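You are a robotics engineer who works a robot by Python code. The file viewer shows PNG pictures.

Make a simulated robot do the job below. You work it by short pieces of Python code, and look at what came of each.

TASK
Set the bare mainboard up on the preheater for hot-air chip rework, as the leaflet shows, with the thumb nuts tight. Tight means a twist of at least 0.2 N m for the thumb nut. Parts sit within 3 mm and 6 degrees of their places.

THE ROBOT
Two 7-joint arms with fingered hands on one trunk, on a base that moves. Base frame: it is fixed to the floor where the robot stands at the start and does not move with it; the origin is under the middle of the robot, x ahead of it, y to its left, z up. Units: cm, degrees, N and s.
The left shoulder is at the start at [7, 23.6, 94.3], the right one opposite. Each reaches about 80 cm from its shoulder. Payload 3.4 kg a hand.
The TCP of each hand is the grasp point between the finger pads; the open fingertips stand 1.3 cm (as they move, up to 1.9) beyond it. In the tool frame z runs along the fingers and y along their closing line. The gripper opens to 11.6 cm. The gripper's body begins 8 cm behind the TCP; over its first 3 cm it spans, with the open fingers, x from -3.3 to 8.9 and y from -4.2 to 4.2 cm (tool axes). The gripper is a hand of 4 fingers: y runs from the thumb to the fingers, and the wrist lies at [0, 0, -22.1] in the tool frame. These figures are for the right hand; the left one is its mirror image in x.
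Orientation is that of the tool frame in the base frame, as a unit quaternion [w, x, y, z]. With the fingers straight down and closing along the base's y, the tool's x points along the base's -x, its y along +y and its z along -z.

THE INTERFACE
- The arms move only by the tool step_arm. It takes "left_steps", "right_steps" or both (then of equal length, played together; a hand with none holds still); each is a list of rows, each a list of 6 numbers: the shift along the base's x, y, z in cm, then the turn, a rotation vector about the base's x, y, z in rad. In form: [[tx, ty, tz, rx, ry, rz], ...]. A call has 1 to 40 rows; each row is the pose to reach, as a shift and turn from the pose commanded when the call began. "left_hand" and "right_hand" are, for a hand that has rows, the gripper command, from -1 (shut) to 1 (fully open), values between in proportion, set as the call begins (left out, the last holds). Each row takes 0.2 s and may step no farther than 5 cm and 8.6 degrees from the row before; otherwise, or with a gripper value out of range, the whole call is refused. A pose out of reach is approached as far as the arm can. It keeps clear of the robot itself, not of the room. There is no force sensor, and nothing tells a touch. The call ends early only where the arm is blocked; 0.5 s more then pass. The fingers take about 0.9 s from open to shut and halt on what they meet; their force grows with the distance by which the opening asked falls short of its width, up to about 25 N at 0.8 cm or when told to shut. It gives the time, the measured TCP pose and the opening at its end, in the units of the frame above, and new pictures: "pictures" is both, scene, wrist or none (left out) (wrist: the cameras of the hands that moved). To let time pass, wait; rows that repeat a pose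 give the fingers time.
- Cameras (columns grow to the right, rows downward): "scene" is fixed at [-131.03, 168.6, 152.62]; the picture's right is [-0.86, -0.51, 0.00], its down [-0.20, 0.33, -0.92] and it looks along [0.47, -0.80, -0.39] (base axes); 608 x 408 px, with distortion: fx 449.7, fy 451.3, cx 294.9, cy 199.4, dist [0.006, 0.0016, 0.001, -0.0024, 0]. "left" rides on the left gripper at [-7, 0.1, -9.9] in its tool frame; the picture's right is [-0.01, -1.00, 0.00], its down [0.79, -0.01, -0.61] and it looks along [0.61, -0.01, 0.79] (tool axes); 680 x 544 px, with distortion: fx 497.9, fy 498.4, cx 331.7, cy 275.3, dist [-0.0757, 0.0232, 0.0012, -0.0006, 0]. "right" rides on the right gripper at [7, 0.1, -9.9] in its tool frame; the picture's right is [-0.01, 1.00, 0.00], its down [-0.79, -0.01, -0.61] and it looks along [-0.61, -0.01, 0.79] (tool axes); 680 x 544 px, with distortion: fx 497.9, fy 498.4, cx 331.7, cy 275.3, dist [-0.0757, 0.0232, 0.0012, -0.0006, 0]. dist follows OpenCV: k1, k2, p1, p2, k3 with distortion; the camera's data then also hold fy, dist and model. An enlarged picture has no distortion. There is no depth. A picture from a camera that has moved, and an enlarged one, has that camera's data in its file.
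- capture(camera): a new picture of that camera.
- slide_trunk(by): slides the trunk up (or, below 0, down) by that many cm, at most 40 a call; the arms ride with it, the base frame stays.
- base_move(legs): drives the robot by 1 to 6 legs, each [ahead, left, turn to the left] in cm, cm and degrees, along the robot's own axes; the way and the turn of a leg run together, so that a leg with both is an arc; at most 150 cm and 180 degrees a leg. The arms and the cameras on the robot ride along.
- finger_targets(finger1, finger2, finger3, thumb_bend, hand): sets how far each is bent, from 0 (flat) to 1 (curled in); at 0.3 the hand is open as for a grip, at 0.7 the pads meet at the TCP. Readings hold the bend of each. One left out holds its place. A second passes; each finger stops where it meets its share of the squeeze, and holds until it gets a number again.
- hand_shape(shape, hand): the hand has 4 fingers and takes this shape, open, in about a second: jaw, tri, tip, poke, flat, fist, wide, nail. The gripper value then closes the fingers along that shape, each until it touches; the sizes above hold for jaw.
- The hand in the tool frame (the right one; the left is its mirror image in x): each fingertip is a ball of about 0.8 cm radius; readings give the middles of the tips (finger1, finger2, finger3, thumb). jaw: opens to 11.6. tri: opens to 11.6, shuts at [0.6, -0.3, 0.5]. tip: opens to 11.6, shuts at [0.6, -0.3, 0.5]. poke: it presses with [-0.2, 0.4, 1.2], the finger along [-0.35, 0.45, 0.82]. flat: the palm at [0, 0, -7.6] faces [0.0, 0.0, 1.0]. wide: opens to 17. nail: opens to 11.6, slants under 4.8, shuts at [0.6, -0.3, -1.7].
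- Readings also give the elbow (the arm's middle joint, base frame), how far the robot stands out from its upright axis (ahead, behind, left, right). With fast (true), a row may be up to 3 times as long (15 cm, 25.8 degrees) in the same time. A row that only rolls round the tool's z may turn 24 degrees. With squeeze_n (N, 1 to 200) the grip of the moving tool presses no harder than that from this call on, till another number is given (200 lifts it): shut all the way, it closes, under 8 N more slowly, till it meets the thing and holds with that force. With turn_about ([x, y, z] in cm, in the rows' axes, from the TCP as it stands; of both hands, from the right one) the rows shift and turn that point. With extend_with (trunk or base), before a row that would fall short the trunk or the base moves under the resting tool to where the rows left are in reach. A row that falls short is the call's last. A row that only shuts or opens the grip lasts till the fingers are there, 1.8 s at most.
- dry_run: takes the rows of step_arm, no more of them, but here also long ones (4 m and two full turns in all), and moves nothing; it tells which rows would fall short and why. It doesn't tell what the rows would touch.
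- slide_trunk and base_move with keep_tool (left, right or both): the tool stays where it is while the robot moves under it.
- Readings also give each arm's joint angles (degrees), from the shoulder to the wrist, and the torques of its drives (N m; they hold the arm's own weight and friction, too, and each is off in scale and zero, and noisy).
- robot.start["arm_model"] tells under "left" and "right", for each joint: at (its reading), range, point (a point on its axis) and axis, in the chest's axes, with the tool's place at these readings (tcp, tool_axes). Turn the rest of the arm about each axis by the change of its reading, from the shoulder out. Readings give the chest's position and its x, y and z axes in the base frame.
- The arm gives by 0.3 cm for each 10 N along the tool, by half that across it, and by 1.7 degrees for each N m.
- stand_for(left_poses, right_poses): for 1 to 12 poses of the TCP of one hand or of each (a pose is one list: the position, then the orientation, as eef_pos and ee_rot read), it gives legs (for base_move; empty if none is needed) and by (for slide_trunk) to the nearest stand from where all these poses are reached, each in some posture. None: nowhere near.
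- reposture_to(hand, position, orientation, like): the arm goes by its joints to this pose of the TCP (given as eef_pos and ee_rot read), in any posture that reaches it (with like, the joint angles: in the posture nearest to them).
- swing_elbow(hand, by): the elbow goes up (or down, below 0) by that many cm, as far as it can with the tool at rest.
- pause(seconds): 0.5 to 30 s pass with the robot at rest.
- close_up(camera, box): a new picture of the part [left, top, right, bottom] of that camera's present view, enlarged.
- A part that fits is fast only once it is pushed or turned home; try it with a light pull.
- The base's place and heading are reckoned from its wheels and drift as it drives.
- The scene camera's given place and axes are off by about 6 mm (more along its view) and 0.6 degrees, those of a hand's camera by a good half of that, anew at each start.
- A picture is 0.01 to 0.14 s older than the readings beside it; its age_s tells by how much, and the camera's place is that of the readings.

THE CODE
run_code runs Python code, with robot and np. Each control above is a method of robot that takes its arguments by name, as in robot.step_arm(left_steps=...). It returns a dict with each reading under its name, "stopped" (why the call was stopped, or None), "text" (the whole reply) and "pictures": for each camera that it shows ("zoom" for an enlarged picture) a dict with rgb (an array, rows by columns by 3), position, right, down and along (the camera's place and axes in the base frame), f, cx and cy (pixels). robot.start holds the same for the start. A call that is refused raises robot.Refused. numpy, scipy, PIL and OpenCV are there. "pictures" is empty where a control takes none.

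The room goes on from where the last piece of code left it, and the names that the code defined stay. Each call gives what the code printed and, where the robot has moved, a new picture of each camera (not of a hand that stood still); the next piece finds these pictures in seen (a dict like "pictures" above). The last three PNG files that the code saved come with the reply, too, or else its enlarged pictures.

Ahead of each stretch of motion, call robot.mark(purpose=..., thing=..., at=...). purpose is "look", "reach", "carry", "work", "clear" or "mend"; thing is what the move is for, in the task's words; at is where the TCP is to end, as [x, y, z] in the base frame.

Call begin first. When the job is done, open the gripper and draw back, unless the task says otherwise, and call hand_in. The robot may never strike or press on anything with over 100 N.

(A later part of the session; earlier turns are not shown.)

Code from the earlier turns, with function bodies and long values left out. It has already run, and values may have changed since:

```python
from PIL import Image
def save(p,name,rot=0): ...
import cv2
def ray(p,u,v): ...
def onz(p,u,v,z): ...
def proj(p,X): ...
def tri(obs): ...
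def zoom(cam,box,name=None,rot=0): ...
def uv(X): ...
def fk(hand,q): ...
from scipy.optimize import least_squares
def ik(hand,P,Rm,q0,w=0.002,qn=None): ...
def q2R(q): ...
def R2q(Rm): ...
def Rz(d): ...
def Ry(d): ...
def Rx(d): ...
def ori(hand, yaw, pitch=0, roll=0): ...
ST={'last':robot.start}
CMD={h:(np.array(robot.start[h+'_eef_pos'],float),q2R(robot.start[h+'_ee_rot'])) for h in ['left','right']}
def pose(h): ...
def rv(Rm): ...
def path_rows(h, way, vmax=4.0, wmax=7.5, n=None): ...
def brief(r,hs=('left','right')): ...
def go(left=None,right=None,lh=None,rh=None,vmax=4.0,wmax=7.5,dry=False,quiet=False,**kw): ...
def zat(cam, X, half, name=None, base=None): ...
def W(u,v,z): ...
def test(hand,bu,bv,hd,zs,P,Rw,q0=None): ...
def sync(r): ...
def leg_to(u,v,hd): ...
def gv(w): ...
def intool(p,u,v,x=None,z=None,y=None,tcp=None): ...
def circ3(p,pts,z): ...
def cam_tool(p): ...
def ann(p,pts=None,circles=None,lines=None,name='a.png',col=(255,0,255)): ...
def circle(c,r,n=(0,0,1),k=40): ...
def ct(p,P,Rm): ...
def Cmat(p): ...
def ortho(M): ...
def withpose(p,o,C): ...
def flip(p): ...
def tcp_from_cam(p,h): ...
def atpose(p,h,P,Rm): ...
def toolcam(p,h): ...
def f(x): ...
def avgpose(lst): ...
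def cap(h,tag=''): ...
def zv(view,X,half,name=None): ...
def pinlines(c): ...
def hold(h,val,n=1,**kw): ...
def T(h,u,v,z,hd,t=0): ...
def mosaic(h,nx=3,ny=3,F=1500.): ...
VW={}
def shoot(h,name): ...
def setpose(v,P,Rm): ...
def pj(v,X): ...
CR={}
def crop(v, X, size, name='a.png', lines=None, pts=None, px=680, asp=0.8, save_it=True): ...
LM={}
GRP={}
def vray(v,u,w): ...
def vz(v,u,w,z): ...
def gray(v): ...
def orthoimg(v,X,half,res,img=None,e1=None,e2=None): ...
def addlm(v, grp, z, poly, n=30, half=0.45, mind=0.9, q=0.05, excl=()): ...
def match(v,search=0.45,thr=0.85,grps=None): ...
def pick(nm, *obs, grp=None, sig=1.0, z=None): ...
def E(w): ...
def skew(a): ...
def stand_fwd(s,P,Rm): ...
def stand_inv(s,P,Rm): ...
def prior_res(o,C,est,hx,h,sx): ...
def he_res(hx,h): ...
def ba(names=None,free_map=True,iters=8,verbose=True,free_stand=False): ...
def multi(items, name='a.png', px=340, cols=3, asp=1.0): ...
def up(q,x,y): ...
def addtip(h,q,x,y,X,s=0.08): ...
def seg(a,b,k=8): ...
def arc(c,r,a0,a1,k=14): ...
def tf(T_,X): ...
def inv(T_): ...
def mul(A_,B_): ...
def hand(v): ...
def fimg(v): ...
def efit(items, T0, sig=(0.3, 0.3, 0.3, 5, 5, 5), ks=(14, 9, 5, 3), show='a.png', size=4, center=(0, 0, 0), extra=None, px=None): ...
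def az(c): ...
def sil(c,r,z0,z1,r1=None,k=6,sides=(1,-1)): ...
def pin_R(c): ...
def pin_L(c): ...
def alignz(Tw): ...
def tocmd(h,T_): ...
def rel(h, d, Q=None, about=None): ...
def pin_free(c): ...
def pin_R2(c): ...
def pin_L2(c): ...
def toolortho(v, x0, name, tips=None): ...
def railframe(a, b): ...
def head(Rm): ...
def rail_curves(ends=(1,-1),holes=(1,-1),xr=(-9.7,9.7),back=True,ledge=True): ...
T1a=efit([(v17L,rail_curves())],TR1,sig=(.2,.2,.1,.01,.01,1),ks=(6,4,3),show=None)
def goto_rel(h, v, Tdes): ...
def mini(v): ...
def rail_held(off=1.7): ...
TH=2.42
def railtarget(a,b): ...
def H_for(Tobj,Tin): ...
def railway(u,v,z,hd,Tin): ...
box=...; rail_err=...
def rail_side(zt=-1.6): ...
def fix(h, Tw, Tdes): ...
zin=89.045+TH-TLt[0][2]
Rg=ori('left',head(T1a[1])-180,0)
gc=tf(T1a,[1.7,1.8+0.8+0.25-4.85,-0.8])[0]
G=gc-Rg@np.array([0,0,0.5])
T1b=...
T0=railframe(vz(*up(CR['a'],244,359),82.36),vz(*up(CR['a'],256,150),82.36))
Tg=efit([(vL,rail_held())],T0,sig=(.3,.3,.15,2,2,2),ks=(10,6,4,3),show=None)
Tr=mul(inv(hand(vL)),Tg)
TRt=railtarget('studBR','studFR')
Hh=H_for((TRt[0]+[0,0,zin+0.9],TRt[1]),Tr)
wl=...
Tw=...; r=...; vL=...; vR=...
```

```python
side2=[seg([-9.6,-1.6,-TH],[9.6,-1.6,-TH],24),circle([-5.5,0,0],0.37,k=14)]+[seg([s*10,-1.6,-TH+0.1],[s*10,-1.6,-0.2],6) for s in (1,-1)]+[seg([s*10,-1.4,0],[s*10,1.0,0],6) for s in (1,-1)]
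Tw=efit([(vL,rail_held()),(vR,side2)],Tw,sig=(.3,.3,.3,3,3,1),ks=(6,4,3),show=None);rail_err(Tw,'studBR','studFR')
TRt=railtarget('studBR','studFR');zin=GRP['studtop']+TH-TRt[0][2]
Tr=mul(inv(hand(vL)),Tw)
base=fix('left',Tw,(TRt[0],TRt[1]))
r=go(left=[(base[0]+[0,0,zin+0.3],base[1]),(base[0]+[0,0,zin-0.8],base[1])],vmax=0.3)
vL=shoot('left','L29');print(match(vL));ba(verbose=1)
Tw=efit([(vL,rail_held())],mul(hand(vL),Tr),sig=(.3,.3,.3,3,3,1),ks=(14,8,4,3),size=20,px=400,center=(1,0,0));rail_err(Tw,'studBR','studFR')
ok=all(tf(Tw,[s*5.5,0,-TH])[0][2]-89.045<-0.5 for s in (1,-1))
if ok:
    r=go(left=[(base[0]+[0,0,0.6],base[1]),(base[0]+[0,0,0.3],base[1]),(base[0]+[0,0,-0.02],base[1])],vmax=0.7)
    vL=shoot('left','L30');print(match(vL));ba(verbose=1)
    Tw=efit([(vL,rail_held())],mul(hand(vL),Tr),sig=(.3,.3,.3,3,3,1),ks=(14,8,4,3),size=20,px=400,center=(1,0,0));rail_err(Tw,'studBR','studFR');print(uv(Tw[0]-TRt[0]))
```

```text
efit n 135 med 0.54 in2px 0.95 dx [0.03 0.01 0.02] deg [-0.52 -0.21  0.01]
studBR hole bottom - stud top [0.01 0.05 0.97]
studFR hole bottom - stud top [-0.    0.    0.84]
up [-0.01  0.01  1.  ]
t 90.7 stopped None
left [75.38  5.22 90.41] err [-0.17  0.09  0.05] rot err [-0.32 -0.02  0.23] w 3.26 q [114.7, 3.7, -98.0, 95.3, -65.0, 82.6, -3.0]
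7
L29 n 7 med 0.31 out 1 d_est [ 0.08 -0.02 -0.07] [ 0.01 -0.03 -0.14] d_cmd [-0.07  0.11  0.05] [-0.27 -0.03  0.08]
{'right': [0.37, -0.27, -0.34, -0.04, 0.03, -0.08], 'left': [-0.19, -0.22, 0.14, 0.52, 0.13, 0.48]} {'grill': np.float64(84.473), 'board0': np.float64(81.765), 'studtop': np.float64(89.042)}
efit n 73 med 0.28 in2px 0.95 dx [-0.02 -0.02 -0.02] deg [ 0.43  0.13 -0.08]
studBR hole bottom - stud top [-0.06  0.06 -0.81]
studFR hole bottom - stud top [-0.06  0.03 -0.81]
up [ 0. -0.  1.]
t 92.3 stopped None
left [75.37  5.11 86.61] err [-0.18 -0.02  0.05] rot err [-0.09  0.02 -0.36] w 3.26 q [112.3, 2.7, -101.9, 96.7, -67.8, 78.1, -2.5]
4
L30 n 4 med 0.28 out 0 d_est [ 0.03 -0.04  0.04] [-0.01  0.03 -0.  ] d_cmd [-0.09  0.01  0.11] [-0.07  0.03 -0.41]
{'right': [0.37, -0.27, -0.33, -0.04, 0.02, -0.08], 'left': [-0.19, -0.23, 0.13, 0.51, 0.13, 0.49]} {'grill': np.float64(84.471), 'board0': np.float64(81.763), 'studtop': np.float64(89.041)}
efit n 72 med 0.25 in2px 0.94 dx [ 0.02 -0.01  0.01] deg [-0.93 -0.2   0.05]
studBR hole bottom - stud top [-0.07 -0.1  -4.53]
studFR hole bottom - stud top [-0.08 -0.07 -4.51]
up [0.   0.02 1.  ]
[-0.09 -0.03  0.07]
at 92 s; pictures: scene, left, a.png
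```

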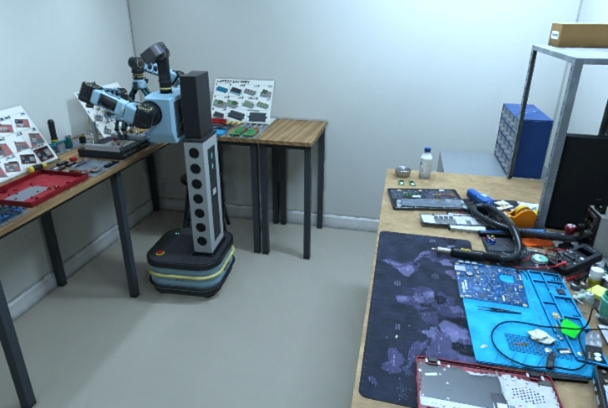

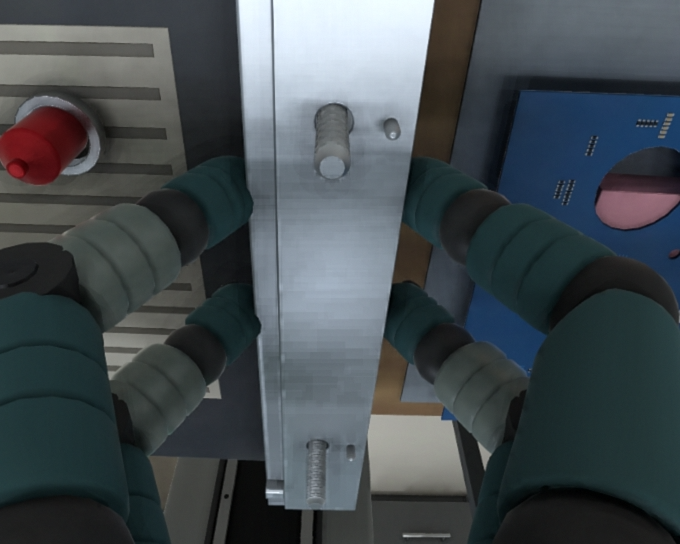

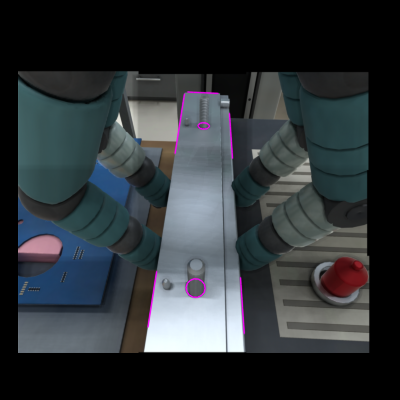

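```python
robot.mark(purpose='clear',thing='right rail',at=W(72,22,101).round(1).tolist())
r=hold('left',gv(4.8),n=2)
wl=[rel('left',[0,0,5]),(W(73,-12,98),ori('left',18-165,0)),(W(72,8,101),ori('left',18-115,6)),(W(72,22,101),ori('left',18-90,10))]
r=go(left=wl[:1],vmax=2.5,quiet=True)
r=go(left=wl[1:],lh=1)
vL=shoot('left','L31');vR=shoot('right','R31');print(match(vL),match(vR));ba(verbose=2)
def ortho_uv(v,u0,v0,z,half,res,grid=True,gain=1.3):
    im,e1,e2,n=orthoimg(v,W(u0,v0,z),half,res,img=v['rgb'] if res<0.025 else cv2.GaussianBlur(v['rgb'],(0,0),0.8));im=np.clip(im*gain,0,255).astype(np.uint8)
    if grid:
        for k in range(int(np.ceil(v0-half)),int(v0+half)+1):
            c=int(round(n-(k-v0)/res))
            if 0<=c<im.shape[1]: im[:8,c]=(255,255,0);cv2.putText(im,str(k),(c-10,20),0,0.33,(255,255,0)) if k%2==0 else None
        for k in range(int(np.ceil(u0-half)),int(u0+half)+1):
            c=int(round(n-(k-u0)/res))
            if 0<=c<im.shape[0]: im[c,:8]=(255,255,0);cv2.putText(im,str(k),(9,c+4),0,0.33,(255,255,0)) if k%2==0 else None
    print('ortho: v=%.2f-(x-%d)*%g, u=%.2f-(y-%d)*%g'%(v0,n,res,u0,n,res))
    return im
Image.fromarray(np.hstack([ortho_uv(VW['R12'],69,-33.5,GRP['board0'],12,0.04),ortho_uv(vR,69,-33.5,GRP['board0'],12,0.04)])).save('a.png')
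crop(vL,W(72,-7,86.8),34,'b.png',px=800);
```

```text
t 93.4 None w 4.83 [[-1.93, 3.14, 0.55], [1.91, 3.12, 0.38], [1.86, -3.2, 0.47], [-1.78, -3.23, 0.53]] [0.54, 0.54, 0.53, 0.53]
t 98.2 stopped None
left [ 61.69  43.08 100.81] err [ 0.01 -0.09 -0.19] rot err [-0.35  0.02 -0.37] w 11.55 q [132.4, 80.3, -101.6, 112.0, -61.9, 109.4, 35.0]
18 29
L31 n 18 med 0.33 out 0 d_est [-0.02 -0.03  0.05] [-0.02  0.   -0.06] d_cmd [-0.04 -0.05 -0.14] [-0.33  0.04 -0.46]
R31 n 29 med 0.51 out 0 d_est [ 0.07 -0.04 -0.07] [ 0.11  0.1  -0.03] d_cmd [ 0.05 -0.09 -0.04] [ 0.16 -0.1   0.03]
{'right': [0.38, -0.27, -0.32, -0.06, 0.01, -0.06], 'left': [-0.18, -0.24, 0.13, 0.5, 0.11, 0.51]} {'grill': np.float64(84.468), 'board0': np.float64(81.746), 'studtop': np.float64(89.036)}
ortho: v=-33.50-(x-300)*0.04, u=69.00-(y-300)*0.04
ortho: v=-33.50-(x-300)*0.04, u=69.00-(y-300)*0.04
at 98 s; pictures: scene, left, a.png, b.png
```

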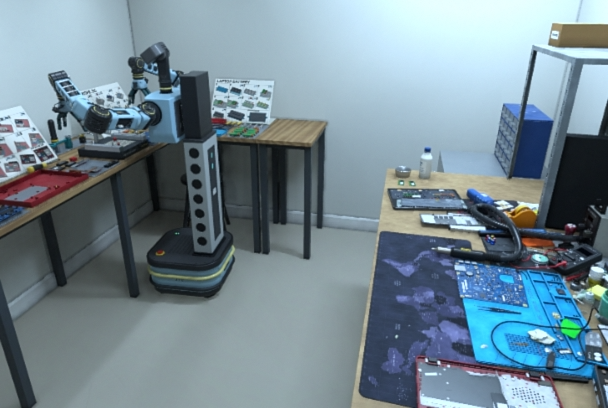

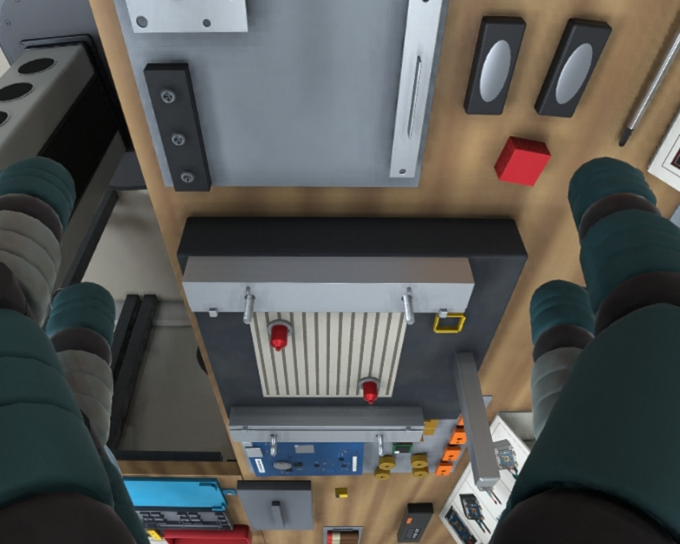

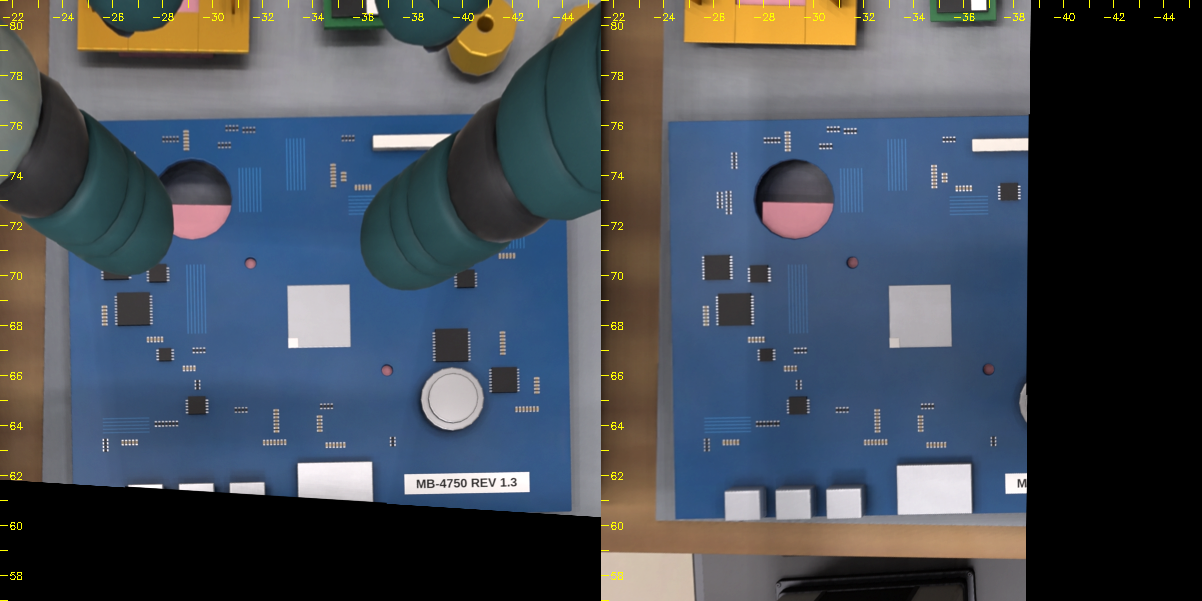

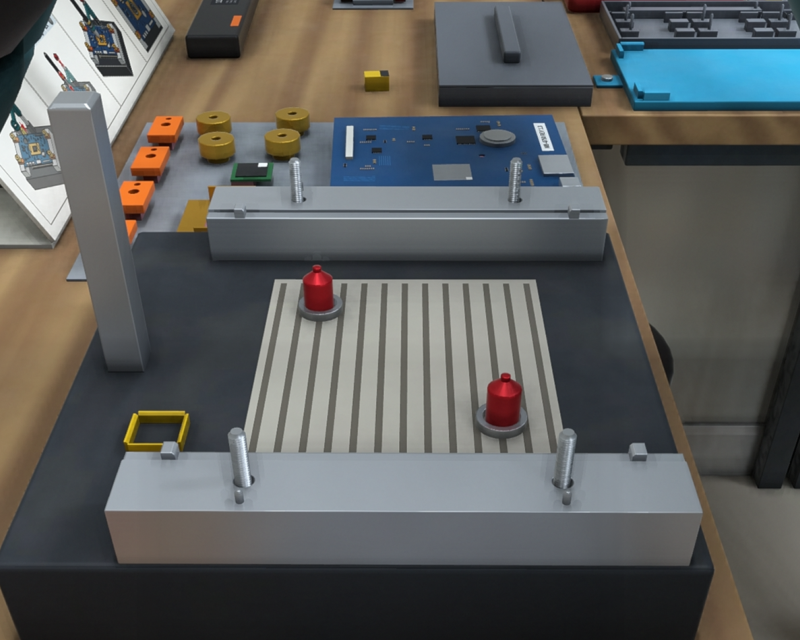

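```python
def gres(v):
    out={}
    for k,(u,w,s) in v['obs'].items():
        if k in LM and LM[k]['grp']: out.setdefault(LM[k]['grp'],[]).append(uv(vz(v,u,w,LM[k]['X'][2])-LM[k]['X'])[:2])
    return {g_:(len(a),np.mean(a,0).round(3).tolist(),np.std(a,0).round(3).tolist()) for g_,a in out.items()}
v23=VW['R23']
print([ (k[:5],np.round(np.array(vR['obs'][k][:2])-v23['obs'][k][:2],1).tolist()) for k in vR['obs'] if k in v23['obs']])
robot.mark(purpose='reach',thing='mainboard',at=W(68.35,-34.6,80.8).round(1).tolist())
r=robot.hand_shape(shape='wide',hand='right');ST['last']=r
print(r['right_fingertips'],r['right_bend'],r['right_gripper_width'])
Rg=ori('right',18+90.9,0)
for z in [90,85,80.8]:
    print(z,robot.dry_run(right_steps=path_rows('right',[(W(68.35,-34.6,z),Rg)]))['text'][:330])
vL=shoot('left','L32');print(match(vL));ba(verbose=0)
vR=shoot('right','R32');print(match(vR));ba(verbose=2)
crop(vL,vR['P']+[0,0,2],26,'a.png',px=900,asp=0.6);
```

```text
[('grill', [-0.8, -0.9]), ('grill', [-0.7, -0.8]), ('grill', [-0.8, -0.9]), ('grill', [-0.8, -0.9]), ('grill', [-0.8, -0.8]), ('grill', [-0.7, -0.8]), ('grill', [-0.8, -0.9]), ('grill', [-0.9, -0.8]), ('grill', [-0.8, -0.8]), ('grill', [-0.8, 0.8]), ('grill', [-0.7, 1.1]), ('grill', [-0.7, 1.1]), ('grill', [-0.9, 1.5]), ('grill', [-0.8, 1.5]), ('grill', [-0.8, 1.3]), ('grill', [-0.9, 1.3]), ('grill', [-1.0, 1.6]), ('board', [-0.9, -2.6]), ('board', [-0.9, -2.5]), ('board', [-0.8, -2.9]), ('board', [-0.9, -2.8]), ('board', [-0.7, -2.1]), ('board', [-0.8, -2.2]), ('board', [-0.8, -2.1]), ('board', [-0.8, -2.1]), ('board', [-0.8, -2.7]), ('board', [-0.7, -2.5]), ('board', [-0.8, -2.3]), ('board', [-0.8, -2.9])]
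[[1.86, 9.34, -1.15], [-1.82, 9.43, -1.28], [-1.95, -9.39, -1.36], [1.84, -9.37, -1.35]] [0.0, 0.0, 0.0, 0.0] 16.96
90 every row is in reach
right fingertips at the last pose, as now bent (base frame): [[67.5, -16.7, 91.2], [66.2, -13.1, 91.3], [84.0, -7.0, 91.3], [85.2, -10.5, 91.3]]
85 right hand would fall short: row 5 (row 5: joint 4 at its end (1 is at the shoulder); short by 2.3 cm and 0.0 degrees; the last pose is in reach with the trunk moved by -5.0 cm; with extend_with the robot looks for a place from which the rows are in reach)
right fingertips at the last pose, as now bent (base frame): [[67.5, -16.
80.8 right hand would fall short: row 5, 6 (row 5: joint 4 at its end (1 is at the shoulder); short by 1.2 cm and 0.0 degrees; the last pose is in reach with the trunk moved by 5.0 cm; with extend_with the robot looks for a place from which the rows are in reach)
right fingertips at the last pose, as now bent (base frame): [[67.5, -1
18
29
L32 n 18 med 0.29 out 0 d_est [-0.01 -0.03  0.04] [-0.03 -0.   -0.05] d_cmd [-0.03 -0.05 -0.15] [-0.34  0.03 -0.45]
R32 n 29 med 0.46 out 0 d_est [ 0.06 -0.03 -0.07] [ 0.1   0.08 -0.03] d_cmd [ 0.04 -0.09 -0.03] [ 0.15 -0.12  0.03]
{'right': [0.38, -0.27, -0.32, -0.08, -0.01, -0.04], 'left': [-0.16, -0.24, 0.13, 0.5, 0.09, 0.54]} {'grill': np.float64(84.466), 'board0': np.float64(81.732), 'studtop': np.float64(89.033)}
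at 99 s; pictures: scene, right, a.png
```

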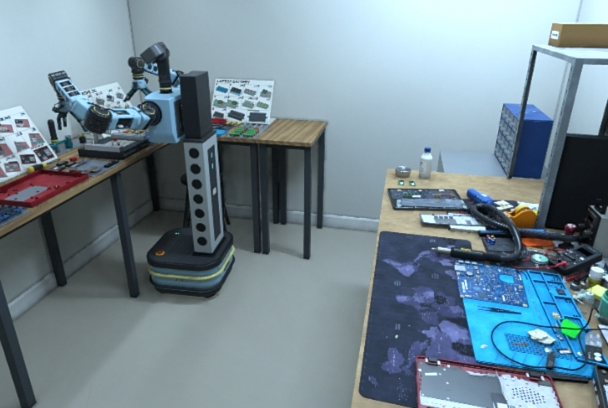

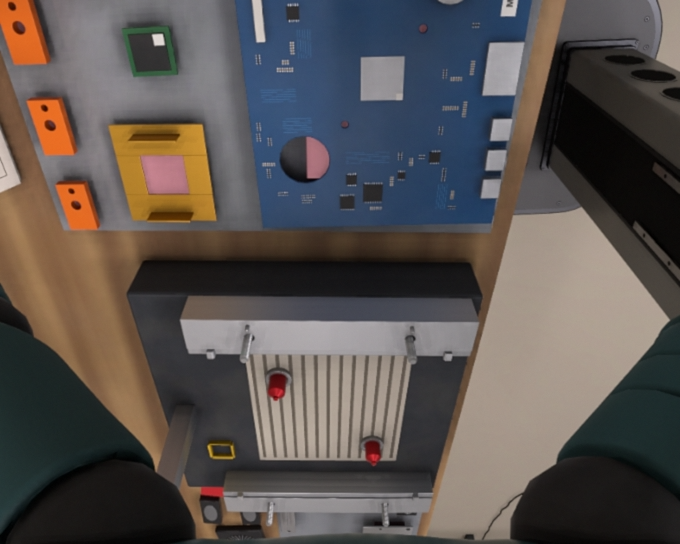

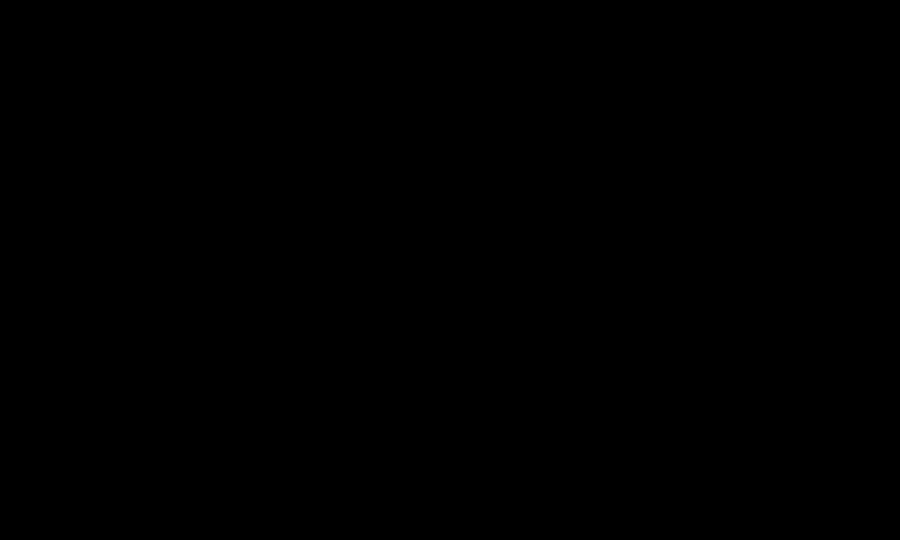

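```python
for n in ['R31','R32','L31','L32']:
    v=VW[n]
    for k in list(v['obs']):
        if k.startswith('grill') and ((uv(LM[k]['X'])[1]<-7)==(n[0]=='R')): del v['obs'][k]
ba(verbose=4)
# board frame: origin at the middle of its top, x to the back
TB=(W(68.35,-34.28,GRP['board0']),Rz(18.9))
bx,by=8.0,10.0
def board_edges(back=(-9.7,9.7),front=(-9.7,-2.3),left=(-7.7,7.7),right=(-7.7,7.7)):
    cs=[]
    if back: cs.append(seg([bx,back[0],0],[bx,back[1],0],20))
    if front: cs.append(seg([-bx,front[0],0],[-bx,front[1],0],12))
    if left: cs.append(seg([left[0],by,0],[left[1],by,0],16))
    if right: cs.append(seg([right[0],-by,0],[right[1],-by,0],16))
    return cs
TB=efit([(VW['R17'],board_edges(back=(-3,9.7),front=(-4,-2.3),right=None)),(VW['R12'],board_edges(back=(-4,5),front=(-9.7,-7),left=(-6,1),right=(-7,2)))],TB,sig=(.2,.2,.01,.01,.01,1),ks=(10,6,4,3),size=24,px=500)
print(uv(TB[0]),head(TB[1])-18)
cm=dict(CMD)
r=robot.slide_trunk(by=14,keep_tool='both');ST['last']=r;print(r['stopped'],r['chest position']);brief(r)
```

```text
L31 n 18 med 0.31 out 0 d_est [-0.02 -0.03  0.04] [-0.02  0.   -0.05] d_cmd [-0.04 -0.05 -0.15] [-0.32  0.04 -0.45]
R31 n 21 med 0.11 out 0 d_est [ 0.04 -0.02  0.02] [ 0.03 -0.02 -0.01] d_cmd [ 0.01 -0.07  0.05] [ 0.07 -0.22  0.05]
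L32 n 18 med 0.28 out 0 d_est [-0.02 -0.03  0.03] [-0.03  0.   -0.04] d_cmd [-0.04 -0.05 -0.16] [-0.34  0.04 -0.45]
R32 n 21 med 0.10 out 0 d_est [ 0.04 -0.02  0.01] [ 0.03 -0.02 -0.01] d_cmd [ 0.01 -0.07  0.05] [ 0.07 -0.22  0.05]
{'right': [0.37, -0.26, -0.33, -0.03, 0.03, -0.05], 'left': [-0.18, -0.24, 0.14, 0.5, 0.13, 0.53]} {'grill': np.float64(84.461), 'board0': np.float64(81.749), 'studtop': np.float64(89.03)}
efit n 97 med 0.56 in2px 0.77 dx [ 0.01  0.01 -0.01] deg [-0.    0.    0.22]
[ 68.37 -34.27  81.74] 1.1205896221232763
None [39.82, -0.66, 118.33]
t 101.7 stopped None
left [ 61.72  43.11 100.79] err [ 0.04 -0.06 -0.21] rot err [-0.35  0.02 -0.37] w 11.55 q [121.5, 89.8, -113.3, 123.0, -76.5, 91.7, 30.5]
right [ 78.35 -11.48 101.09] err [ 0.01 -0.13  0.09] rot err [ 0.03 -0.16 -0.02] w 16.96 q [102.0, 77.3, -91.3, 139.5, 99.4, -94.6, -114.3]
at 102 s; pictures: scene, a.png
```

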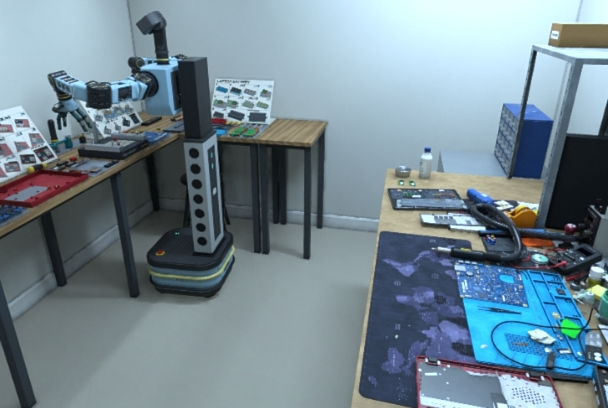

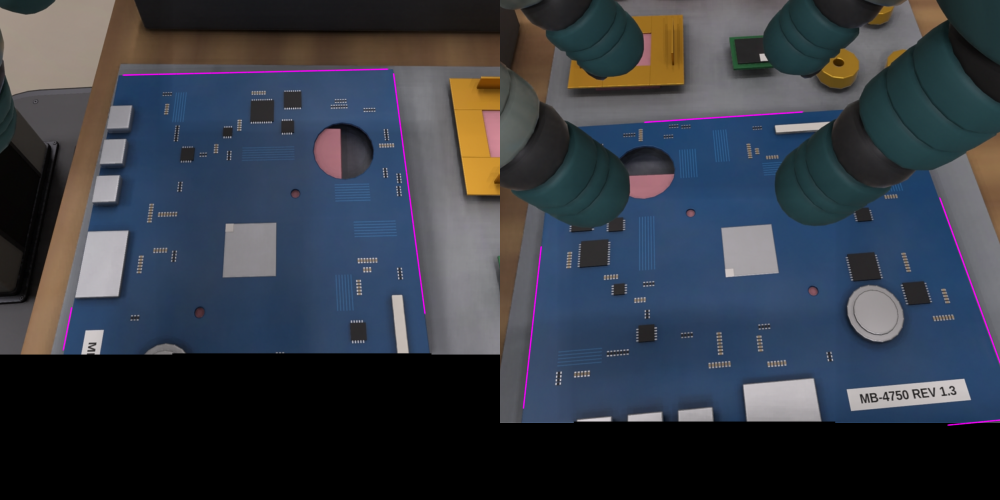

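```python
Rg=ori('right',head(TB[1])+90,0)
G=tf(TB,[0,-0.35,-0.85])[0]
wr=[(W(70,-34.8,91),Rg),(G+[0,0,3.2],Rg)]
r=robot.dry_run(right_steps=path_rows('right',wr+[(G,Rg)],3));print(r['text'][:200])
if 'every row' in r['text']:
    r=go(right=wr,vmax=3)
    vR=shoot('right','R33');vL=shoot('left','L33');print(match(vR),match(vL));ba(verbose=2)
    print(tf(mul(inv(TB),hand(vR)),vR['tips']))
    crop(vL,vR['P']+[0,0,2],26,'a.png',px=1000,asp=0.5,pts=tf(hand(vR),vR['tips']));
```

```text
every row is in reach
right fingertips at the last pose, as now bent (base frame): [[67.6, -16.8, 82.1], [66.3, -13.3, 82.2], [84.0, -7.1, 82.4], [85.2, -10.6, 82.3]]
t 103.5 stopped None
right [ 75.79 -12.12  84.35] err [ 0.06 -0.32  0.26] rot err [-0.09  0.07 -0.16] w 16.96 q [79.3, 75.5, -108.3, 139.3, 65.7, -74.0, -109.9]
11 18
R33 n 11 med 0.32 out 1 d_est [0.03 0.01 0.01] [-0.03 -0.06 -0.04] d_cmd [ 0.06 -0.2   0.22] [-0.21 -0.07 -0.13]
L33 n 18 med 0.26 out 0 d_est [-0.01 -0.03  0.04] [-0.01 -0.01 -0.04] d_cmd [-0.02 -0.02 -0.12] [-0.32  0.01 -0.44]
{'right': [0.37, -0.26, -0.33, -0.03, 0.04, -0.03], 'left': [-0.18, -0.25, 0.14, 0.5, 0.13, 0.55]} {'grill': np.float64(84.454), 'board0': np.float64(81.742), 'studtop': np.float64(89.024)}
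[[-9.36 -2.39  3.73]
 [-9.52  1.39  3.93]
 [ 9.42  1.38  3.9 ]
 [ 9.35 -2.41  3.93]]
at 104 s; pictures: scene, right, a.png
```

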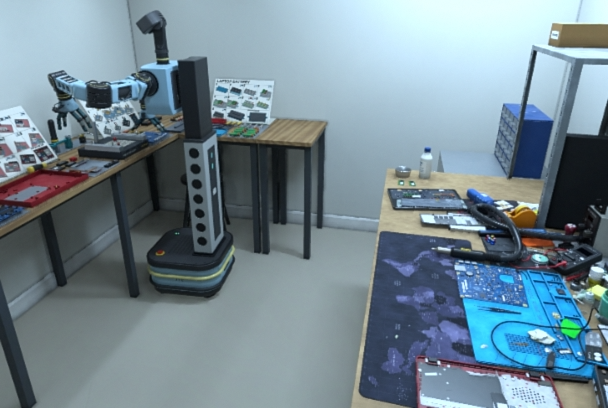

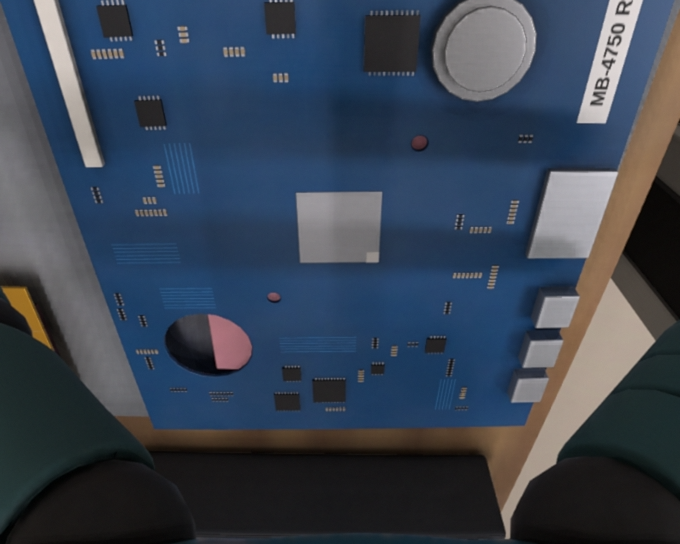

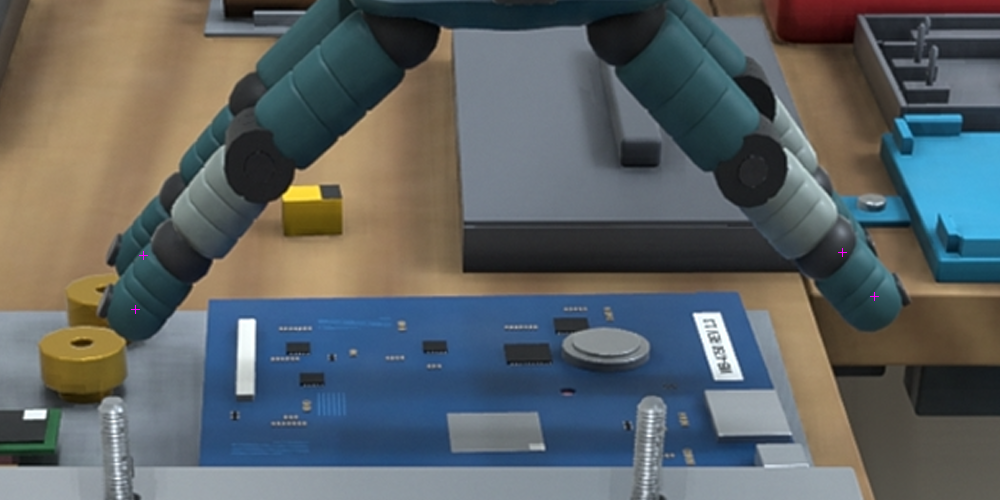

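```python
Tdes=(tf(TB,[0,-0.35,0.25-1.3])[0],Rg)
r=go(right=[goto_rel('right',vR,Tdes)],vmax=1.0)
vR=shoot('right','R34');print(match(vR));ba(verbose=1)
tp=tf(mul(inv(TB),hand(vR)),vR['tips']);print(tp)
if abs(tp[:,0].mean())<0.25 and abs(tp[:,2].mean()-0.25)<0.2:
    r=hold('right',-1,n=3,squeeze_n=200)
    vR=shoot('right','R35');vL=shoot('left','L35');print(match(vR),match(vL));ba(['R35','L35'],free_map=False)
    print(tf(mul(inv(TB),hand(vR)),vR['tips']))
    crop(vL,vR['P']+[0,0,2],26,'a.png',px=1000,asp=0.45);
else: mini(vR)
```

```text
t 104.8 stopped None
right [ 75.76 -11.76  80.44] err [ 0.09 -0.15 -0.03] rot err [ 0.37 -0.05 -0.29] w 16.96 q [74.4, 71.9, -110.8, 134.8, 59.9, -68.9, -108.4]
7
R34 n 7 med 0.53 out 1 d_est [-0.02  0.09  0.04] [-0.12 -0.03  0.05] d_cmd [ 0.06 -0.06  0.01] [ 0.14 -0.11 -0.17]
{'right': [0.37, -0.26, -0.35, -0.04, 0.07, -0.04], 'left': [-0.18, -0.25, 0.14, 0.5, 0.12, 0.55]} {'grill': np.float64(84.446), 'board0': np.float64(81.731), 'studtop': np.float64(89.018)}
[[-9.3  -2.08 -0.15]
 [-9.46  1.7   0.09]
 [ 9.48  1.72  0.11]
 [ 9.41 -2.07  0.1 ]]
at 105 s; pictures: scene, right, z.png
```

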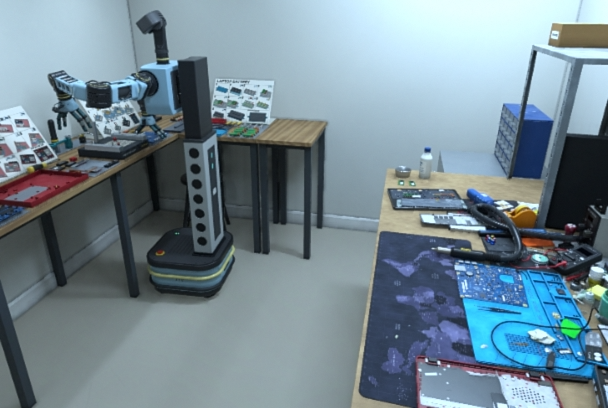

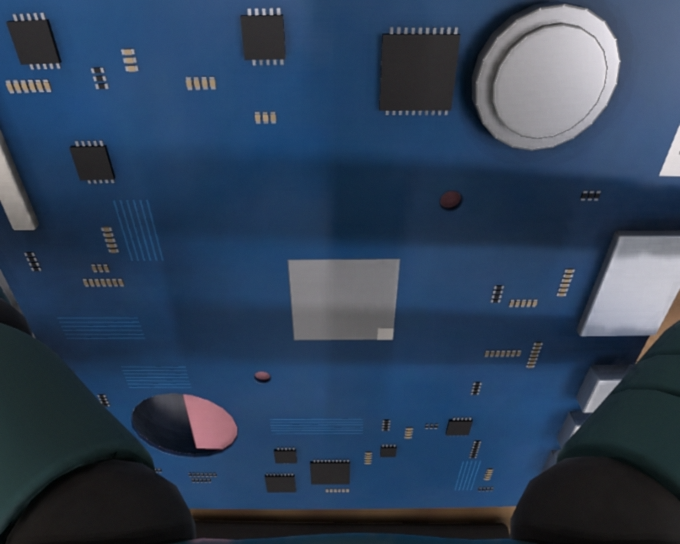

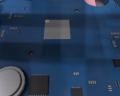

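```python
for k in [k for k in LM if k.startswith('board0')]:
    del LM[k]
    for v in VW.values(): v['obs'].pop(k,None)
zb=GRP['board0']
flat=[(63.3,-32.5),(64.2,-32.55),(64.1,-34.3),(63.2,-34.9),(64.75,-34.55),(64.6,-31.15),(63.35,-37.2),(67.3,-33.2),(69.6,-35.45),(69.6,-33.0),(67.2,-35.5),(64.1,-28.15),(63.3,-26.7),(63.2,-25.7),(66.3,-29.05),(67.0,-29.45),(67.4,-27.7),(68.4,-25.65),(73.5,-36.05),(74.0,-34.8),(75.45,-35.4),(75.2,-30.45),(75.85,-31.1),(75.4,-28.9),(72.9,-26.4),(74.6,-26.8),(72.55,-31.5),(73.4,-33.3),(67.7,-29.35),(70.4,-29.35),(67.3,-41.6),(64.65,-42.55),(65.6,-43.0),(61.7,-38.6),(61.7,-41.2),(70.8,-41.75),(61.7,-39.9)]
for i,(a,b) in enumerate(flat):
    ref=VW['R17'] if b>-37.5 else VW['R12'];nm='board0_f%d'%i
    LM[nm]=dict(X=W(a,b,zb),grp='board0',ref=ref['name'],half=0.5,on=True);ref['obs'][nm]=(*pj(ref,LM[nm]['X'])[0],0.5)
for n in ['R12','L12','L9','R17','R22','R28','L28','L29','L30','L31','R31','L33','R33','R34']: print(n,match(VW[n],0.3,0.88,['board0']),end='; ')
ba(verbose=4)
TB=efit([(VW['R17'],board_edges(back=(-3,9.7),front=(-4,-2.3),right=None)),(VW['R12'],board_edges(back=(-4,5),front=(-9.7,-7),left=(-6,1),right=(-7,2))),(VW['R33'],board_edges(back=(-5,9.7),front=(-6,-2.5),right=None))],(np.r_[TB[0][:2],GRP['board0']],TB[1]),sig=(.2,.2,.01,.01,.01,1),ks=(6,4,3),show=None)
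print(uv(TB[0]),head(TB[1])-18,tf(mul(inv(TB),hand(vR)),vR['tips']))
r=go(right=[rel('right',W(0,-0.12,0.15))],quiet=True)
r=hold('right',-1,n=3,squeeze_n=200)
vR=shoot('right','R35');vL=shoot('left','L35');print(match(vR),match(vL));ba(['R35','L35'],free_map=False)
print(tf(mul(inv(TB),hand(vR)),vR['tips']))
crop(vL,vR['P']+[0,0,2],26,'a.png',px=1000,asp=0.45);
```

```text
R12 27; L12 14; L9 8; R17 0; R22 30; R28 29; L28 10; L29 7; L30 0; L31 15; R31 30; L33 13; R33 21; R34 12; R32 n 9 med 0.05 out 0 d_est [0.01 0.01 0.01] [ 0.02 -0.01 -0.03] d_cmd [-0.01 -0.05  0.05] [ 0.07 -0.21  0.03]
R33 n 21 med 0.36 out 0 d_est [ 0.03 -0.01  0.01] [-0.02 -0.02 -0.06] d_cmd [ 0.05 -0.22  0.21] [-0.19 -0.02 -0.15]
L33 n 21 med 0.28 out 0 d_est [-0.01 -0.04  0.05] [-0.    0.05 -0.02] d_cmd [-0.02 -0.02 -0.12] [-0.31  0.06 -0.42]
R34 n 12 med 0.30 out 0 d_est [-0.02  0.08  0.05] [-0.05  0.02  0.01] d_cmd [ 0.05 -0.07  0.01] [ 0.2  -0.06 -0.21]
{'right': [0.38, -0.27, -0.35, -0.08, 0.06, -0.04], 'left': [-0.19, -0.25, 0.15, 0.47, 0.17, 0.53]} {'grill': np.float64(84.456), 'board0': np.float64(81.747), 'studtop': np.float64(89.029)}
efit n 152 med 0.61 in2px 0.95 dx [-0.   -0.   -0.04] deg [-0.    0.    0.04]
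[ 68.36 -34.28  81.71] 1.1638998842865043 [[-9.31 -2.07 -0.11]
 [-9.47  1.7   0.14]
 [ 9.47  1.69  0.15]
 [ 9.4  -2.1   0.13]]
t 106.6 None w 16.14 [[1.86, 8.69, -0.77], [-1.93, 8.85, -0.77], [-1.95, -8.77, -0.98], [1.87, -8.9, -0.84]] [0.07, 0.06, 0.06, 0.11]
14 21
R35 n 14 med 0.42 out 0 d_est [-0.03 -0.04  0.03] [-0.04 -0.01 -0.27] d_cmd [-0.04 -0.09  0.2 ] [ 0.26 -0.09 -0.51]
L35 n 21 med 0.38 out 0 d_est [0.1  0.06 0.04] [-0.05  0.04 -0.25] d_cmd [ 0.03  0.04 -0.15] [-0.33  0.03 -0.62]
[[-8.77 -2.14 -0.16]
 [-8.9   1.65 -0.13]
 [ 8.72  1.54  0.13]
 [ 8.82 -2.28 -0.04]]
at 107 s; pictures: scene, right, a.png
```

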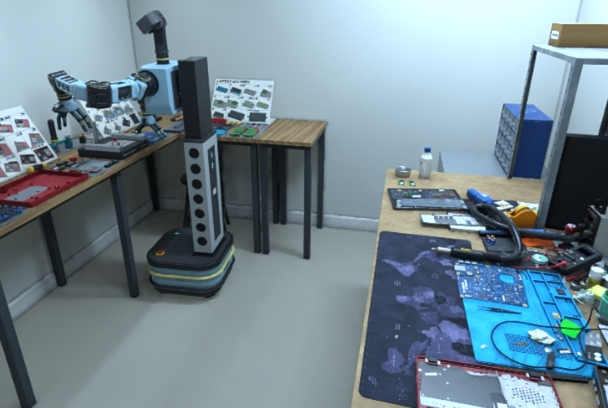

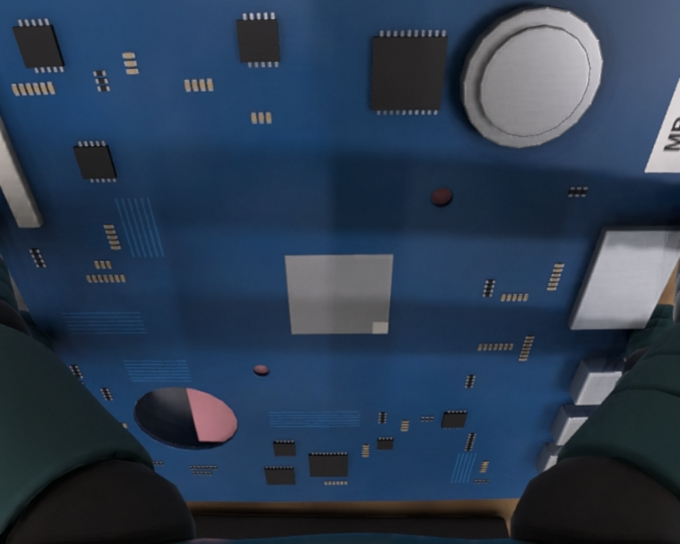

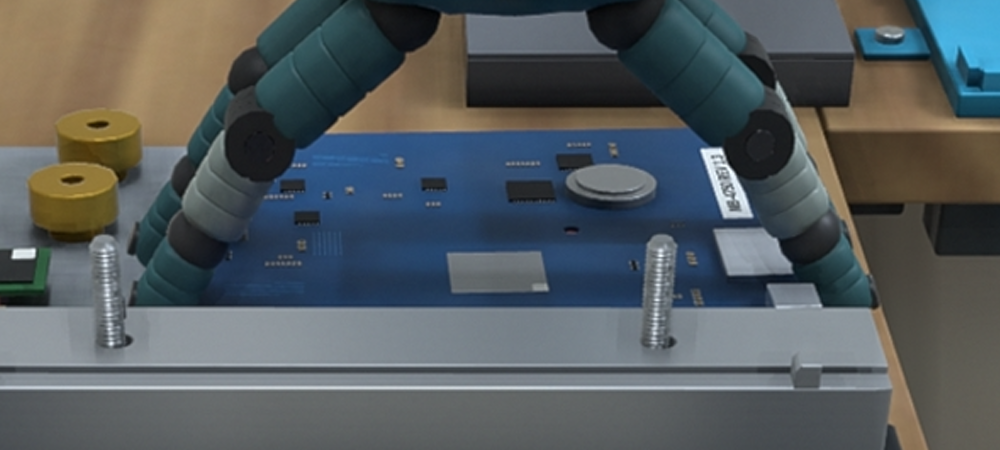

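```python
for n in ['R35','L35']:
    for k in [k for k in VW[n]['obs'] if k.startswith('board0')]: del VW[n]['obs'][k]
BLM=[k for k in LM if k.startswith('board0')]
for k in BLM: LM[k]['on']=False
TB0=(TB[0].copy(),TB[1].copy())
def board_fit(vs,Tnow,search=0.4,sig=(0.5,0.5,0.5,3,3,3)):
    for rep in range(2):
        data=[]
        for v in vs:
            M_=mul(TB0,inv(Tnow));pv=dict(name='tmp',rgb=v['rgb'],g=gray(v),f=v['f'],cx=v['cx'],cy=v['cy'],obs={},position=tf(M_,v['position'])[0],right=M_[1]@v['right'],down=M_[1]@v['down'],along=M_[1]@v['along'])
            for k in BLM: LM[k]['on']=True
            match(pv,search if rep==0 else 0.15,0.88,['board0'])
            for k in BLM: LM[k]['on']=False
            if pv['obs']: data.append((v,tf(inv(TB0),np.array([LM[k]['X'] for k in pv['obs']])),np.array([o[:2] for o in pv['obs'].values()])))
        if not data: print('no board points');return Tnow
        def TT(x): return (Tnow[0]+x[:3],E(x[3:])@Tnow[1])
        def er(x): return np.concatenate([(pj(v,tf(TT(x),X))-p).ravel() for v,X,p in data])
        s=least_squares(lambda x:np.r_[er(x),x/np.r_[sig[:3],np.radians(sig[3:])]],np.zeros(6),loss='soft_l1');e=er(s.x);Tnow=TT(s.x)
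    print('board n',[len(d[1]) for d in data],'med %.2f'%np.median(abs(e)),uv(Tnow[0]),'head %.2f'%(head(Tnow[1])-18),'up',(Rz(-18)@Tnow[1][:,2]).round(4).tolist())
    return Tnow
ba(['R35'],free_map=False,verbose=0)
Tw=board_fit([vR],TB);Tb=mul(inv(hand(vR)),Tw);print(Tb[0])
robot.mark(purpose='carry',thing='mainboard onto the rails',at=W(71.8,-7.6,85.9).round(1).tolist())
r=go(right=[rel('right',[0,0,0.9])],vmax=0.3);print(r['right_fingertips'])
vR=shoot('right','R36');ba(['R36'],free_map=False)
Tw=board_fit([vR],mul(hand(vR),Tb));Tb2=mul(inv(hand(vR)),Tw);print(Tb2[0],np.degrees(rv(Tb2[1]@Tb[1].T)))
mini(vR)
```

```text
board n [13] med 0.22 [ 68.4  -34.24  81.68] head 1.47 up [0.0007, -0.0004, 1.0]
[-0.35 -0.06 -0.89]
t 107.8 stopped None
right [ 75.69 -11.78  81.67] err [-0.02 -0.06  0.15] rot err [ 0.3  -0.15 -0.2 ] w 15.9 q [75.5, 73.3, -109.8, 136.4, 61.1, -70.1, -108.9]
[[1.88, 8.3, -0.44], [-1.91, 8.27, -0.64], [-1.89, -8.48, -0.63], [1.81, -8.71, -0.81]]
R36 n 0 med 0.00 out 0 d_est [0. 0. 0.] [ 0.  0. -0.] d_cmd [-0.04 -0.04  0.07] [ 0.31 -0.23 -0.17]
no board points
[-0.35 -0.06 -0.89] [-0.  0. -0.]
at 108 s; pictures: scene, right, z.png
```

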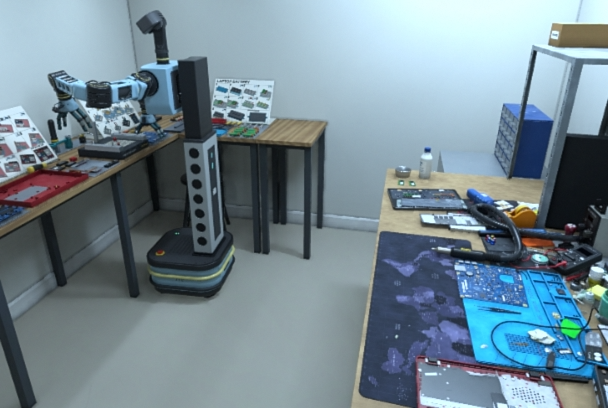

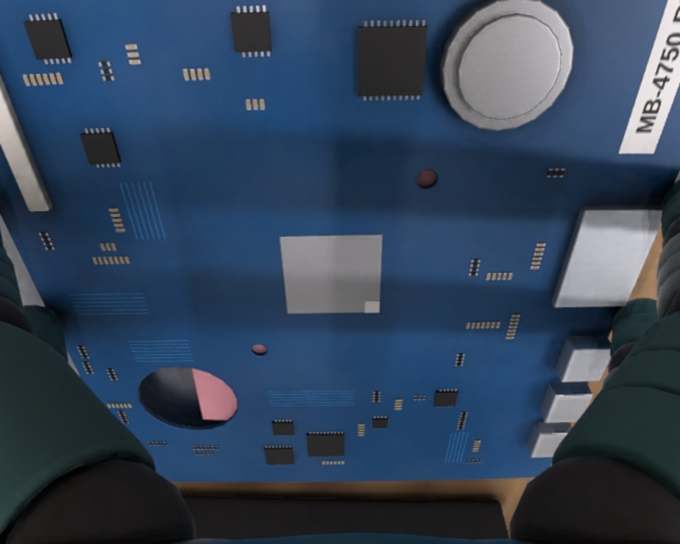

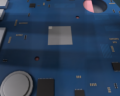

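```python
T0=mul(hand(vR),Tb);T0=(T0[0]-[0,0,0.6],T0[1])
Tw=board_fit([vR],T0,0.6);Tb2=mul(inv(hand(vR)),Tw);print(Tb2[0],np.degrees(rv(Tb2[1]@Tb[1].T)))
print(tf(inv(Tb2),vR['tips']))
vL=shoot('left','L36');print(match(vL));ba(['L36'],free_map=False)
crop(vL,vR['P']+[0,0,1.2],26,'a.png',px=1000,asp=0.45);
print(ST['last']['right_bend'],ST['last']['right_joint torques'])
```

```text
board n [15] med 0.22 [ 68.55 -34.22  81.68] head 2.09 up [-0.0002, -0.0008, 1.0]
[-0.34 -0.23 -0.08] [-0.1  -0.07 -0.55]
[[-8.57 -2.07  0.3 ]
 [-8.48  1.71  0.52]
 [ 8.27  1.4   0.6 ]
 [ 8.43 -2.3   0.76]]
8
L36 n 8 med 0.11 out 0 d_est [-0.02 -0.    0.02] [-0.04  0.01 -0.03] d_cmd [-0.06 -0.04 -0.14] [-0.32 -0.   -0.41]
[0.11, 0.11, 0.09, 0.14] [6.65, 2.53, 4.26, 1.41, -0.06, 0.16, 0.0]
at 108 s; pictures: a.png
```

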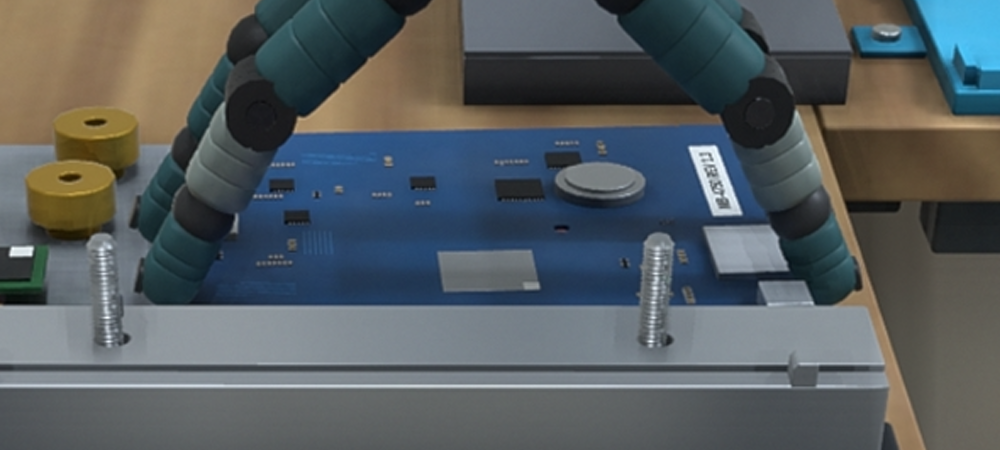

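```python
robot.mark(purpose='mend',thing='mainboard: grip anew',at=G.round(1).tolist())
r=hold('right',1,n=1)
Rg=ori('right',head(Tw[1])+90,0);TBn=(np.r_[Tw[0][:2],81.69],Rz(head(Tw[1])))
r=go(right=[goto_rel('right',vR,(tf(TBn,[0,-0.35,0.22-1.3])[0],Rg))],vmax=0.6)
def qshoot(h,name):
    # single-tile view, no mosaic
    p=robot.capture(camera=h)['pictures'][h];return p
def pen(v,Tw):
    tp=tf(mul(inv(Tw),hand(v)),v['tips']);print('tips',tp[:,[0,2]].round(2).tolist(),'mean |y| %.2f z %.2f'%(abs(tp[:,0]).mean(),tp[:,2].mean()))
r=hold('right',-1,n=3,squeeze_n=25)
for i in range(2):
    r=robot.pause(seconds=1.0);ST['last']=r;print(r['right_gripper_width'],r['right_fingertips'],r['right_bend'],r['right_eef_pos'][2]-CMD['right'][0][2])
vR=shoot('right','R37');ba(['R37'],free_map=False)
Tw=board_fit([vR],TBn,0.5);Tb=mul(inv(hand(vR)),Tw);print(Tb[0]);pen(vR,Tw)
vL=shoot('left','L37');match(vL);ba(['L37'],free_map=False)
crop(vL,vR['P']+[0,0,1.8],26,'a.png',px=1000,asp=0.45);
```

```text
t 109.5 None w 16.91 [[1.93, 9.4, -1.26], [-1.9, 9.49, -1.49], [-1.96, -9.44, -1.3], [1.81, -9.41, -1.27]] [0.0, 0.0, 0.0, 0.01]
t 110.3 stopped None
right [ 75.92 -11.78  80.62] err [-0.02 -0.13  0.08] rot err [-0.13 -0.06 -0.05] w 16.91 q [74.5, 71.4, -110.3, 134.3, 60.6, -69.8, -109.6]
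t 111.5 None w 15.94 [[1.9, 8.87, -0.94], [-1.92, 8.99, -0.96], [-1.83, -8.85, -0.9], [1.8, -8.77, -0.84]] [0.05, 0.04, 0.05, 0.21]
15.93 [[1.9, 8.87, -0.94], [-1.85, 8.83, -0.91], [-1.83, -8.85, -0.9], [1.82, -8.83, -0.94]] [0.05, 0.05, 0.05, 0.21] 0.2041567301100855
15.89 [[1.9, 8.87, -0.94], [-1.93, 8.89, -0.94], [-1.83, -8.85, -0.9], [1.82, -8.83, -0.94]] [0.05, 0.05, 0.06, 0.22] 0.21415673011009062
R37 n 0 med 0.00 out 0 d_est [0. 0. 0.] [ 0.  0. -0.] d_cmd [ 0.   -0.03  0.17] [ 0.02 -0.17 -0.09]
board n [13] med 0.20 [ 68.54 -34.17  81.68] head 1.92 up [-0.0014, -0.0007, 1.0]
[-0.4   0.06 -0.97]
tips [[-8.8, 0.02], [-8.84, -0.0], [8.9, -0.11], [8.9, -0.05]] mean |y| 8.86 z -0.04
L37 n 8 med 0.15 out 0 d_est [-0.02 -0.    0.02] [-0.05  0.02 -0.03] d_cmd [-0.07 -0.02 -0.15] [-0.33  0.   -0.4 ]
at 114 s; pictures: scene, right, a.png
```

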